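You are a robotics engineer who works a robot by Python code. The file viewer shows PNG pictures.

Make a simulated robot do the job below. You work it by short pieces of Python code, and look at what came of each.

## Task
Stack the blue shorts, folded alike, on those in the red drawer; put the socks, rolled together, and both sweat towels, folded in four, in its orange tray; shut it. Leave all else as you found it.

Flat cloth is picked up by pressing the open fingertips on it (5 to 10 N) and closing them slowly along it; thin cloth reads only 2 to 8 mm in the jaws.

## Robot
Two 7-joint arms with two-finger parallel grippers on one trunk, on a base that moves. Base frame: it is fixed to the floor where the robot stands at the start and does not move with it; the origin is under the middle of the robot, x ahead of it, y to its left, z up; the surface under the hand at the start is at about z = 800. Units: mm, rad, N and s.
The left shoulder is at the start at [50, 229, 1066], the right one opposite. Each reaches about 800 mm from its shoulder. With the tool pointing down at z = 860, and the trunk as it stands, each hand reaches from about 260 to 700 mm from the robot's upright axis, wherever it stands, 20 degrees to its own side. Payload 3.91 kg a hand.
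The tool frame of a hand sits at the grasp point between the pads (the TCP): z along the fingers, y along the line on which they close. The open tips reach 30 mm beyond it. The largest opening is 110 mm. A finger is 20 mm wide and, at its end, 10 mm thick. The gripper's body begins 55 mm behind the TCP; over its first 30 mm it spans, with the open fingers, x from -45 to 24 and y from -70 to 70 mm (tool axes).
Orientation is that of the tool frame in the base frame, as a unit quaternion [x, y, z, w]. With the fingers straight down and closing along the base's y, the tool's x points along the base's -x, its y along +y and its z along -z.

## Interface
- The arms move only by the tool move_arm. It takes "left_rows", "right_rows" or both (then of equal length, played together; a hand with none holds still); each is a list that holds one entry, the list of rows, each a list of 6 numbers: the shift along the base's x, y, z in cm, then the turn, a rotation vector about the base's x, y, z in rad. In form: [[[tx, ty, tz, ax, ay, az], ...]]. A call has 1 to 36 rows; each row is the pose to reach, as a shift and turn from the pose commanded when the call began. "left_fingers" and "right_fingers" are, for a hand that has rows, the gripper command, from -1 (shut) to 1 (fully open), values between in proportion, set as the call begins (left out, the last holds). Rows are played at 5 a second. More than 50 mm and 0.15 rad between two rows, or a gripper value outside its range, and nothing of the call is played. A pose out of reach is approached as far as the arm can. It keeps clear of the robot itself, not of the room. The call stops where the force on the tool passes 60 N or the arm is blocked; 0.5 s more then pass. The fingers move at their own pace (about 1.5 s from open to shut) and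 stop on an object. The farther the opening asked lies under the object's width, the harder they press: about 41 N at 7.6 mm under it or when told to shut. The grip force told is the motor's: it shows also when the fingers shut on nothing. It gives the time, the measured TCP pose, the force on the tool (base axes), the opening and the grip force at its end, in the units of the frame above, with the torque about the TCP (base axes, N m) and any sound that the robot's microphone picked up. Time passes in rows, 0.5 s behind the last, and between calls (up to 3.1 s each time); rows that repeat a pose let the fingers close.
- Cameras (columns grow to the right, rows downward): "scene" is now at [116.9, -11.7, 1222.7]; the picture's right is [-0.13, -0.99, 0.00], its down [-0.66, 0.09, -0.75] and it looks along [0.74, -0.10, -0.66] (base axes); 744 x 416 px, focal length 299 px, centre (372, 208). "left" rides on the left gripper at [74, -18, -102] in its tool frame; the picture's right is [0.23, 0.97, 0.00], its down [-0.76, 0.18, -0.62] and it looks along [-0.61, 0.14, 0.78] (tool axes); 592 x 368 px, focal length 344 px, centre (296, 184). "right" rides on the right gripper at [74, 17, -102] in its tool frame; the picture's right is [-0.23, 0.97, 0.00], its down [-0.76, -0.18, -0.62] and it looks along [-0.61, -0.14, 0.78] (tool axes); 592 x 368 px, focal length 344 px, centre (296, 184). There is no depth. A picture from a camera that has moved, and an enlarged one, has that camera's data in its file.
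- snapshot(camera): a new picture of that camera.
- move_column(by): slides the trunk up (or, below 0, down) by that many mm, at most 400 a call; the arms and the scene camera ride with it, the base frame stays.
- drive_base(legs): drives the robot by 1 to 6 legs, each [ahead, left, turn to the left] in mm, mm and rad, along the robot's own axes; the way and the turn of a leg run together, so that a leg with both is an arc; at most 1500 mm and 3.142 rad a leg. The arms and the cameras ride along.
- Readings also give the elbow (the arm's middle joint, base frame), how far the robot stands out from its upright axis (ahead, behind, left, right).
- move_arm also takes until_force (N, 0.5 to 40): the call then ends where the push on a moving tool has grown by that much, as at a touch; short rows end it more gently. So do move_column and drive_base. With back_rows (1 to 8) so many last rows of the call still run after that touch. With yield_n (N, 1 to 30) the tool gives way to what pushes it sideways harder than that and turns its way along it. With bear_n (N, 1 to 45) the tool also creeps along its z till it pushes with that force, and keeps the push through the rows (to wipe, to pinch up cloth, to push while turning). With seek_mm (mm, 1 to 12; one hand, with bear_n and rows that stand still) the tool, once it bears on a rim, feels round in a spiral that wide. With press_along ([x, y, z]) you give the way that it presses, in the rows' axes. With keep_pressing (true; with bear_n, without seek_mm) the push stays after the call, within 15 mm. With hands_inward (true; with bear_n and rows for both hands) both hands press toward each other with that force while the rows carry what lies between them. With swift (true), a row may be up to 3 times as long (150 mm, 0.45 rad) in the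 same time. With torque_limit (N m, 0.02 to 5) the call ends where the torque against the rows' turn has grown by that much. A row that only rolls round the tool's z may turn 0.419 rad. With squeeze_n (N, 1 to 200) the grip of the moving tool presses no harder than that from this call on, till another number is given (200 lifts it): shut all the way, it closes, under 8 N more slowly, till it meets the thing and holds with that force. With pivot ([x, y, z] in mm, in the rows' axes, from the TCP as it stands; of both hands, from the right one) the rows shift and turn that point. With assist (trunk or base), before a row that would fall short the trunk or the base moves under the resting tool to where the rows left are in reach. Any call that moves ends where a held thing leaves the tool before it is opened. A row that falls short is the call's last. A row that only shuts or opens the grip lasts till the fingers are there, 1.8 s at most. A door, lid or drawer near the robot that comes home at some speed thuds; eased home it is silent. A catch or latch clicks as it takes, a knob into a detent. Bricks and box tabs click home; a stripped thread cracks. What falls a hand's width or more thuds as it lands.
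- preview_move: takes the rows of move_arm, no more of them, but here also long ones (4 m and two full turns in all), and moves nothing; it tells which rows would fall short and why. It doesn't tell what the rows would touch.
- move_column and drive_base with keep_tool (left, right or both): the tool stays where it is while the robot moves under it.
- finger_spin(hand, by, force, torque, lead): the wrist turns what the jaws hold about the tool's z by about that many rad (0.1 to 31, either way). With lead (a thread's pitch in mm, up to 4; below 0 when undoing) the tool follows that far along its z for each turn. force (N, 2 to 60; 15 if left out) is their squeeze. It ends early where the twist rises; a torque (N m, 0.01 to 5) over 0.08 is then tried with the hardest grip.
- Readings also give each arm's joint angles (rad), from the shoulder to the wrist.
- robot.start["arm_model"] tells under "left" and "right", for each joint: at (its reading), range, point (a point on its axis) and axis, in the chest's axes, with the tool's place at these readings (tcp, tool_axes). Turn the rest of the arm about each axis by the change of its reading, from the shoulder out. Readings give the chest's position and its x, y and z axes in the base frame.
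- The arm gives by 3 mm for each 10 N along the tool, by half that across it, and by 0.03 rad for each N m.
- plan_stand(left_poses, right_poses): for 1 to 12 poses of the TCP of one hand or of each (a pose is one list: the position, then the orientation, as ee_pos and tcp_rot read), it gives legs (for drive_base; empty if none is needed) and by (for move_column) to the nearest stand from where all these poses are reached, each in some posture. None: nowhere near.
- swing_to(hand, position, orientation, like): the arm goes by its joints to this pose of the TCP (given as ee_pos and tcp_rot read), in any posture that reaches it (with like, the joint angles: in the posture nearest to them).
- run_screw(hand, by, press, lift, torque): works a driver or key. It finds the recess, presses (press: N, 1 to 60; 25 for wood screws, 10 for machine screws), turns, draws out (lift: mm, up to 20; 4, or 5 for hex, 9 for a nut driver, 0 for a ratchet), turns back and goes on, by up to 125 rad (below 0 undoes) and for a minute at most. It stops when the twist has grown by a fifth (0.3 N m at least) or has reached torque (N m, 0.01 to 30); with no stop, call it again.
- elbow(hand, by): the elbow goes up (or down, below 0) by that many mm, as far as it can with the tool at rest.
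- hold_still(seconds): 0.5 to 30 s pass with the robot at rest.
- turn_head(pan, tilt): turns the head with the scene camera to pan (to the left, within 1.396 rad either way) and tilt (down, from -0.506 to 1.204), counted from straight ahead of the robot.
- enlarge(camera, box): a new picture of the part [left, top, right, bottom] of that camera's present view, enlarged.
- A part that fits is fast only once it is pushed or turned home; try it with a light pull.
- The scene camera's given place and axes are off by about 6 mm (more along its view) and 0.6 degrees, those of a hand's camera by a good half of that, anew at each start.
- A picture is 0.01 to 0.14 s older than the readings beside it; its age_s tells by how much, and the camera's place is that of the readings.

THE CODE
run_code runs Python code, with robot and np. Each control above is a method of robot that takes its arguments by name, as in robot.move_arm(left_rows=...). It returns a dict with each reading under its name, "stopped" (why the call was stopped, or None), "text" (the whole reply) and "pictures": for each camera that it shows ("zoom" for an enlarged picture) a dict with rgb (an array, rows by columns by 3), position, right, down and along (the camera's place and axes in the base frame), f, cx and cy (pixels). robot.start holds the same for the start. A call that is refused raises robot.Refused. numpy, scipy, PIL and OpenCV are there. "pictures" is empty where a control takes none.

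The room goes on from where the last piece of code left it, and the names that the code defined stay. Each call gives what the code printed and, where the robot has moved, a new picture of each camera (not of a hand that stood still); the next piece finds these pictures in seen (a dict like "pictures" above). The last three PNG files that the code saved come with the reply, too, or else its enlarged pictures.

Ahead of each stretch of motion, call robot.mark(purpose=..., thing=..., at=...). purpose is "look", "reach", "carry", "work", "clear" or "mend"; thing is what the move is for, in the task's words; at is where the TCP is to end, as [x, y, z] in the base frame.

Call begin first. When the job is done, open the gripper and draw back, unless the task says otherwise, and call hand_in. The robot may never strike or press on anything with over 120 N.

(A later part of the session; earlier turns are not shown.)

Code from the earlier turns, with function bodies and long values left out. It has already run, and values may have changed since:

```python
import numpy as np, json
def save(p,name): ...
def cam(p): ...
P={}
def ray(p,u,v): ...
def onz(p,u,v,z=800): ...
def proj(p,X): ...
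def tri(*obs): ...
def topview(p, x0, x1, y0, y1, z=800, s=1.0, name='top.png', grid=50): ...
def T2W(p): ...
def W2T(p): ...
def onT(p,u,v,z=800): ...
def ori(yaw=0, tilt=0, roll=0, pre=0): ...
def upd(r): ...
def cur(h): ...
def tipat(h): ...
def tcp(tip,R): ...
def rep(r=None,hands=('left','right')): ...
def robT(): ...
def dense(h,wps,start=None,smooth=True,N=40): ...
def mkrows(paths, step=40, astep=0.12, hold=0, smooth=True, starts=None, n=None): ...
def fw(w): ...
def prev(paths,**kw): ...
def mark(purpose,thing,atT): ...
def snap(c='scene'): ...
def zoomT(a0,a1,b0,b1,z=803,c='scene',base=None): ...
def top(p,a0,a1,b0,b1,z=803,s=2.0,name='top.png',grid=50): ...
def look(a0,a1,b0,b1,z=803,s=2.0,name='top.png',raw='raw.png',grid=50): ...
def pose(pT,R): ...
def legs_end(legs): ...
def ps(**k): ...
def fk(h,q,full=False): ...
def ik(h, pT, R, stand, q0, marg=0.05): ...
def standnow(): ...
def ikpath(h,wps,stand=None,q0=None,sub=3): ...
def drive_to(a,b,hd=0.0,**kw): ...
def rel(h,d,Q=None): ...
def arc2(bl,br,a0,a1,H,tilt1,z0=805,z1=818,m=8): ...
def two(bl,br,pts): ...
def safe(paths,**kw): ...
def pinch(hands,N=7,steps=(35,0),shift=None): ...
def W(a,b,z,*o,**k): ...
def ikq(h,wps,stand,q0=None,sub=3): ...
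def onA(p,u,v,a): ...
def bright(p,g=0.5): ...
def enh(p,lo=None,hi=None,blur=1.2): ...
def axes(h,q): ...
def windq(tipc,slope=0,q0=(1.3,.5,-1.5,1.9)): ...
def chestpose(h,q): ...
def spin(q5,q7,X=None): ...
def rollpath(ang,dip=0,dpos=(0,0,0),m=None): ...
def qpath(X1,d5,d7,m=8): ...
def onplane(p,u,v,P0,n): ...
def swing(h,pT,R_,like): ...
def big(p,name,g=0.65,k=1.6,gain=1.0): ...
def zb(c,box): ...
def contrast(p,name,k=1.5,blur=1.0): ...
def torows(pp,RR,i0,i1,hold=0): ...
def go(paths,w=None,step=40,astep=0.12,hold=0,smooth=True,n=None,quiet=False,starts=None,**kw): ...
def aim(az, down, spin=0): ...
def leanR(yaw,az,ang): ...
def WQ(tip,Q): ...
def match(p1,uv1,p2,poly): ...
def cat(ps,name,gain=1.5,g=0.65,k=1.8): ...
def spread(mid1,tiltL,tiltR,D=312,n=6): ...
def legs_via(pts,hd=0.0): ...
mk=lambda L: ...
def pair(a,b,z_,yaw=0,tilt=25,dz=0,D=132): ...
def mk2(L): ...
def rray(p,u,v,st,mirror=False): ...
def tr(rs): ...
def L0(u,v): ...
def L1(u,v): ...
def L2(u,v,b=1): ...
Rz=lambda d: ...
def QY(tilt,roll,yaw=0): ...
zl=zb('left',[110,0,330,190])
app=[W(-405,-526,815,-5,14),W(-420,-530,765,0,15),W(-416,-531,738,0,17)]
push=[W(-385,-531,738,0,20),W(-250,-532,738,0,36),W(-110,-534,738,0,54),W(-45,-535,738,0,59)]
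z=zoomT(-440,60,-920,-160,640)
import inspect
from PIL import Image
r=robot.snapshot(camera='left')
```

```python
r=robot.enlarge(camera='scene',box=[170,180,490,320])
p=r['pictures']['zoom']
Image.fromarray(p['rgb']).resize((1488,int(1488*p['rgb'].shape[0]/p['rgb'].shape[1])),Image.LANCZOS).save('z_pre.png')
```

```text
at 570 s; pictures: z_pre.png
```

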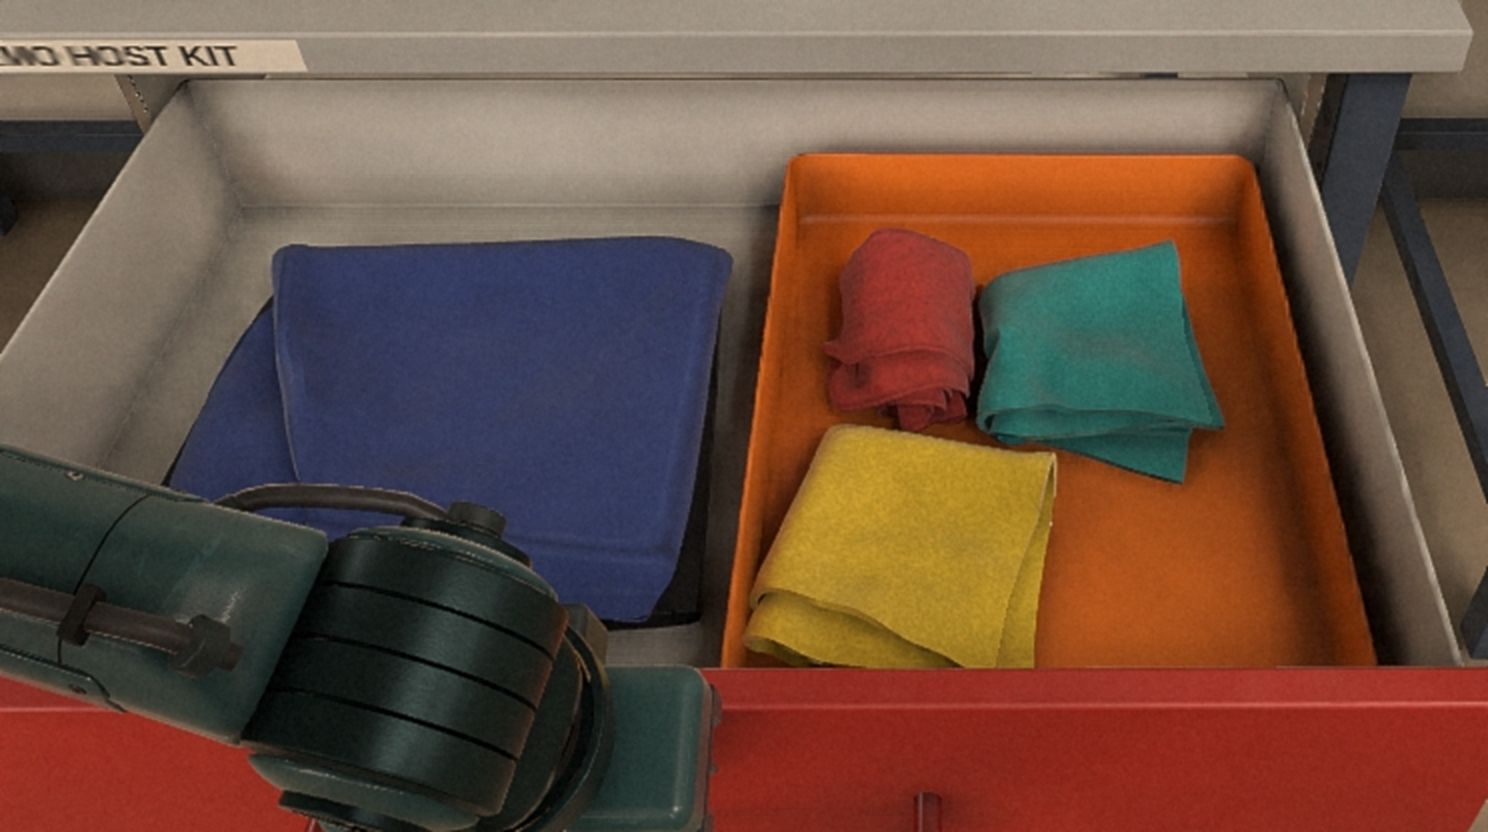

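```python
mark('work','red drawer',(-43,-535,753))
r=go({'left':push},step=[10,28,28,14])
print(r['text'])
print(tipat('left'))
```

```text
t 573.4 stopped: None []
  left tcp [ -71.32 -535.15  754.1 ] tip [ -45.64 -535.14  738.58] z [0.86, 0.0, -0.52] y [-0.0, 1.0, -0.0] F [-1.94  0.04 -0.3 ] w 12.5 g 0.6 q [1.278, 0.272, -1.976, 0.993, 0.208, -0.658, 1.799]
clock: 573.4
left_ee_pos: [258.2, -512.5, 754.1]
left_tcp_rot: [0.081, 0.867, -0.046, 0.489]
left_contact_force: [-1.9, 0.4, -0.3]
left_wrist_torque: [0.06, 0.1, 0.13]
left_gripper_width: 12.5
left_grip_force: 0.6
left_joint angles: [1.278, 0.272, -1.976, 0.993, 0.208, -0.658, 1.799]
left_elbow: [-62.9, -283.8, 1010.9]
right_ee_pos: [-107.2, -888.8, 908.6]
right_tcp_rot: [0.107, 0.976, 0.05, 0.182]
right_contact_force: [0.4, -0.1, -0.1]
right_wrist_torque: [0.01, 0.07, 0.04]
right_gripper_width: 34.0
right_grip_force: 0.0
right_joint angles: [1.775, 1.405, -1.868, 2.206, 1.363, -1.133, 0.871]
right_elbow: [-434.2, -1054.0, 1114.1]
left joints allow a turn about the tool's z of: [5.236, -2.967]
trunk travel left (down, up): [-327.0, 176.0]
robot x, y, heading: [-452.0, -508.7, -0.186]
stands out: [730.0, 300.0, 360.0, 600.0]
chest position: [-450.7, -509.2, 1106.0]
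chest axes: [[0.9819, -0.1892, 0.0001], [0.1892, 0.9819, 0.0], [-0.0001, 0.0, 1.0]]
head pan, tilt: [-0.002, 0.75]
[ -45.64 -535.14  738.58]
at 573 s; pictures: scene, left
```

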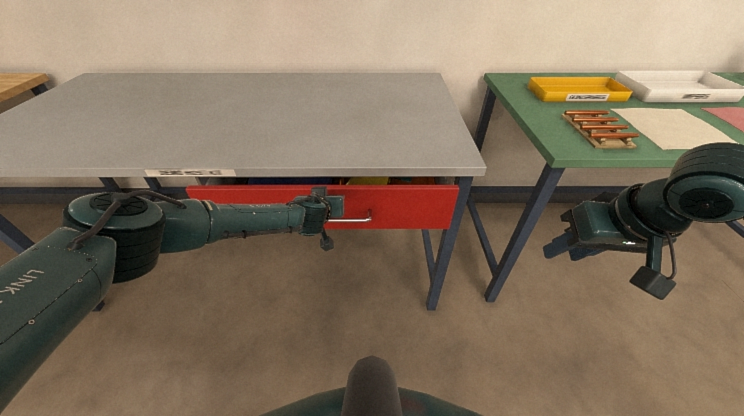

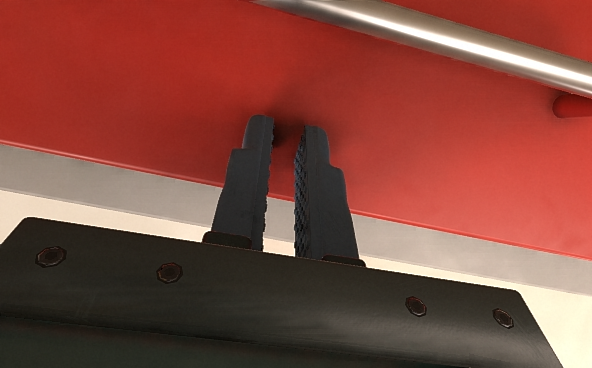

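```python
mark('work','red drawer',(-42,-535,753))
r=go({'left':[W(-6,-535,738,0,60)]},step=6,until_force=8)
print(r['text'])
print(tipat('left'))
```

```text
t 575.5 stopped: stopped in row 7 (left hand): the force on the tool changed by as much as was asked; the commanded pose now lies on the row's line, as far along as the tool got ['heard: thud']
  left tcp [ -41.98 -535.29  753.3 ] tip [ -16.03 -535.38  738.25] z [0.86, -0.0, -0.5] y [0.0, 1.0, -0.0] F [-3.88  0.08  1.  ] w 12.2 g 0.0 q [1.243, 0.178, -1.95, 0.761, 0.232, -0.536, 1.747]
clock: 575.5
left_ee_pos: [287.0, -518.1, 753.3]
left_tcp_rot: [0.082, 0.863, -0.048, 0.497]
left_contact_force: [-3.8, 0.8, 1.0]
left_wrist_torque: [0.06, 0.1, 0.14]
left_gripper_width: 12.2
left_grip_force: 0.0
left_joint angles: [1.243, 0.178, -1.95, 0.761, 0.232, -0.536, 1.747]
left_elbow: [-67.1, -312.1, 1000.0]
right_ee_pos: [-107.3, -888.8, 908.6]
right_tcp_rot: [0.107, 0.976, 0.05, 0.182]
right_contact_force: [0.5, -0.1, -0.2]
right_wrist_torque: [0.02, 0.06, 0.03]
right_gripper_width: 34.0
right_grip_force: 0.0
right_joint angles: [1.775, 1.405, -1.869, 2.206, 1.363, -1.133, 0.871]
right_elbow: [-434.2, -1054.0, 1114.1]
left joints allow a turn about the tool's z of: [5.236, -2.967]
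trunk travel left (down, up): [-326.0, 177.0]
robot x, y, heading: [-452.0, -508.7, -0.186]
stands out: [760.0, 300.0, 330.0, 600.0]
chest position: [-450.8, -509.2, 1106.0]
chest axes: [[0.9819, -0.1892, 0.0003], [0.1892, 0.9819, 0.0], [-0.0003, 0.0001, 1.0]]
head pan, tilt: [-0.002, 0.75]
heard: thud
stopped in row 7 (left hand): the force on the tool changed by as much as was asked; the commanded pose now lies on the row's line, as far along as the tool got
[ -16.03 -535.38  738.25]
at 575 s; pictures: scene, left
```

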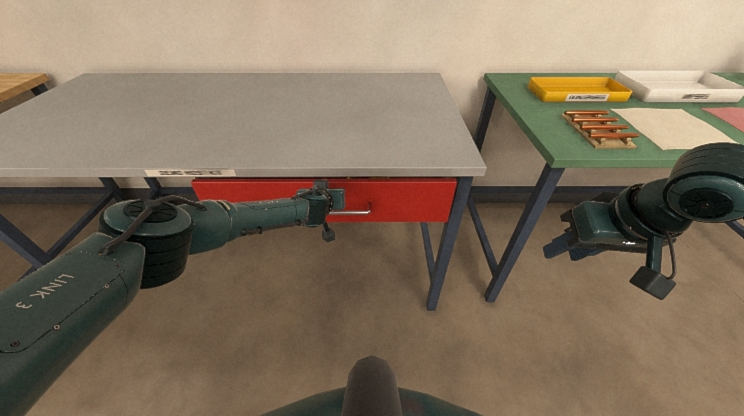

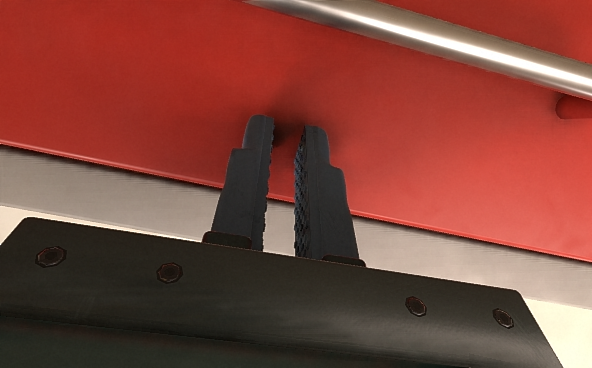

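```python
path=[W(-70,-533,752,0,57),W(-260,-470,860,0,35)]
endT=path[-1][0]
mark('clear','red drawer',tuple(endT))
pr,Rr=cur('right')
out=mkrows({'left':path},[18,36],0.12,smooth=True)
pp,RR=out['left']; n=len(pp)-1
rows=torows(pp,RR,0,n,0)
print(n, robot.preview_move(left_rows=[rows])['text'])
r=upd(robot.move_arm(left_rows=[rows],right_rows=[[[0,0,0,0,0,0]]*len(rows)],left_fingers=1.0,right_fingers=1.0))
print(r['text'])
z=robot.enlarge(camera='scene',box=[160,140,500,260])['pictures']['zoom']
Image.fromarray(z['rgb']).resize((1488,int(1488*z['rgb'].shape[0]/z['rgb'].shape[1])),Image.LANCZOS).save('z_end.png')
```

```text
10 every row is in reach
clock: 578.5
left_ee_pos: [67.1, -410.2, 884.7]
left_tcp_rot: [0.091, 0.948, -0.03, 0.303]
left_contact_force: [0.1, -0.5, 0.1]
left_wrist_torque: [0.04, 0.02, 0.03]
left_gripper_width: 110.0
left_grip_force: 0.1
left_joint angles: [1.747, 0.874, -2.007, 2.103, 0.866, -1.107, 1.466]
left_elbow: [-108.1, -111.9, 1133.9]
right_ee_pos: [-107.2, -888.9, 908.5]
right_tcp_rot: [0.107, 0.976, 0.051, 0.182]
right_contact_force: [0.4, 0.1, -0.3]
right_wrist_torque: [-0.01, 0.06, 0.02]
right_gripper_width: 109.5
right_grip_force: 0.2
right_joint angles: [1.778, 1.407, -1.866, 2.206, 1.368, -1.136, 0.869]
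right_elbow: [-433.9, -1054.0, 1112.9]
left joints allow a turn about the tool's z of: [4.712, -1.745]
right joints allow a turn about the tool's z of: [2.094, -3.84]
trunk travel left (down, up): [-326.0, 177.0]
robot x, y, heading: [-452.1, -508.7, -0.186]
stands out: [520.0, 300.0, 520.0, 600.0]
chest position: [-450.7, -509.0, 1104.7]
chest axes: [[0.982, -0.1891, 0.0001], [0.1891, 0.982, 0.0], [-0.0001, 0.0, 1.0]]
head pan, tilt: [-0.002, 0.75]
at 579 s; pictures: scene, right, left, z_end.png
```

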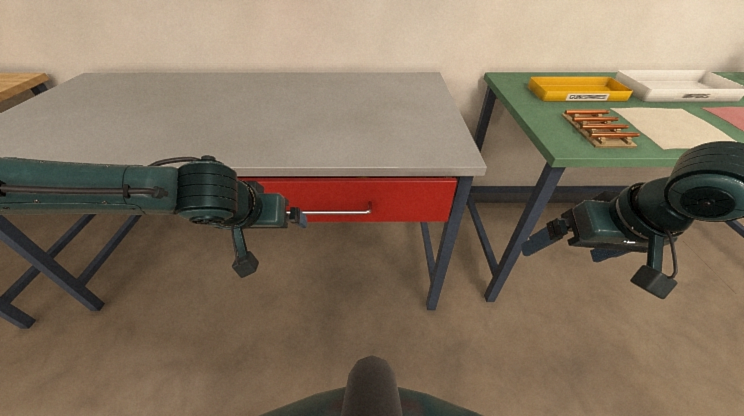

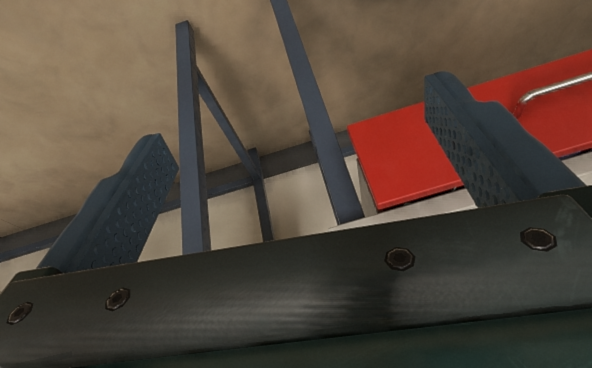

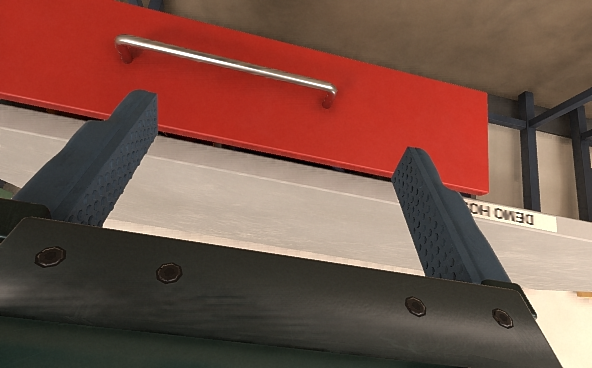

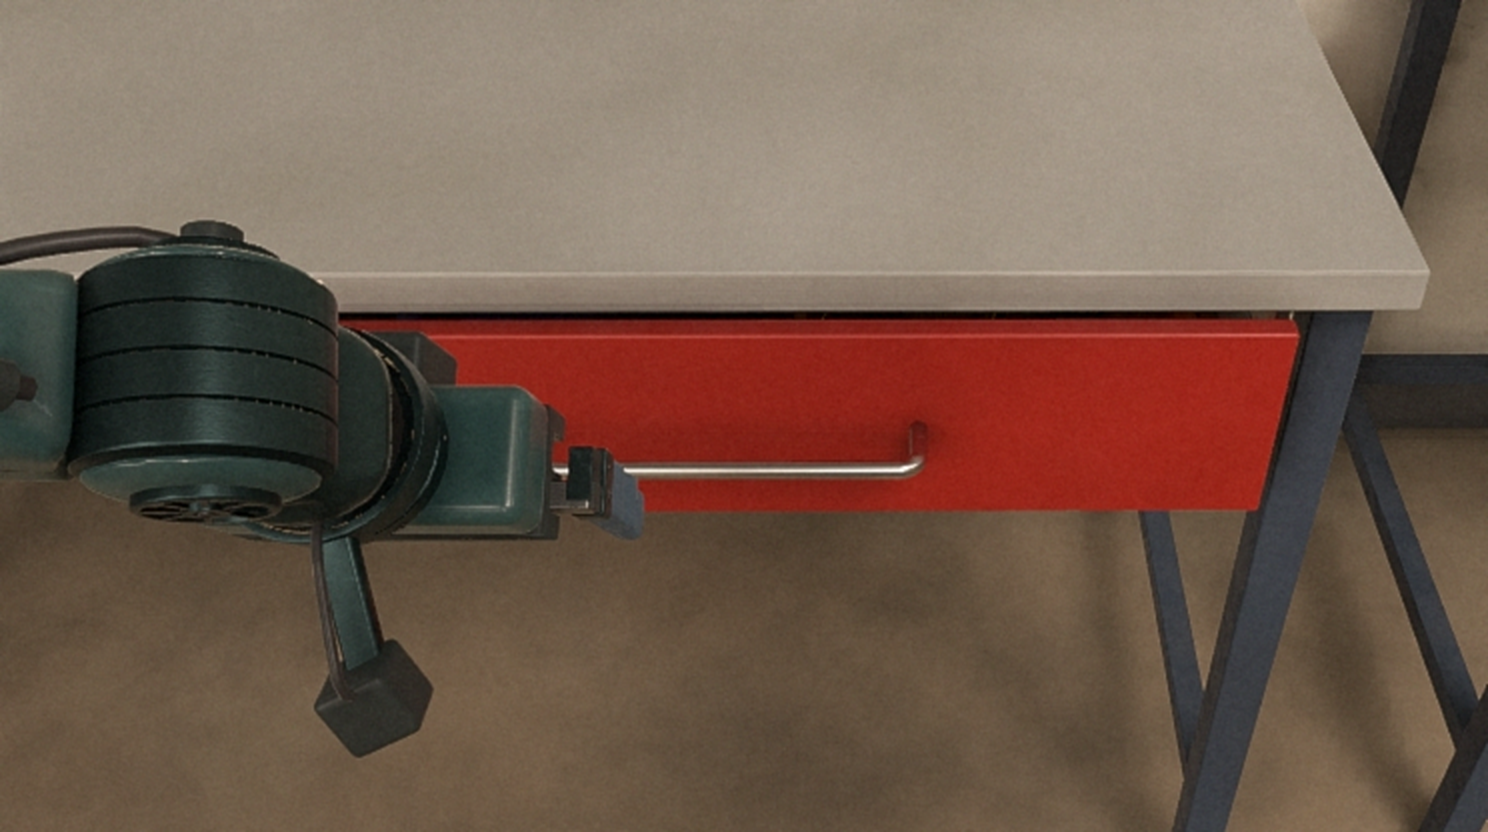

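```python
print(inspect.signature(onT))
k=z['rgb'].shape[1]/1488
def hit(u,v,zz):
    d=np.array(z['along'])+np.array(z['right'])*(u*k-z['cx'])/z['f']+np.array(z['down'])*(v*k-z['cy'])/z['f']
    o=np.array(z['position']); t=(zz-o[2])/d[2]
    return np.round(W2T(o+t*d),1)
print('table edge',hit(1000,270,801))
print('panel top front edge',hit(1000,334,760))
print('panel bottom front edge',hit(1000,510,611))
print('bar',hit(800,470,685))
```

```text
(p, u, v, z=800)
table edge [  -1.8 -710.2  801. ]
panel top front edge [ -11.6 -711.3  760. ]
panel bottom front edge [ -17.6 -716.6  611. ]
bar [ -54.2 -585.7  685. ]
at 579 s; pictures: none, as the robot has not moved
```

Request:
hand_in()

```text
Handed in.
```

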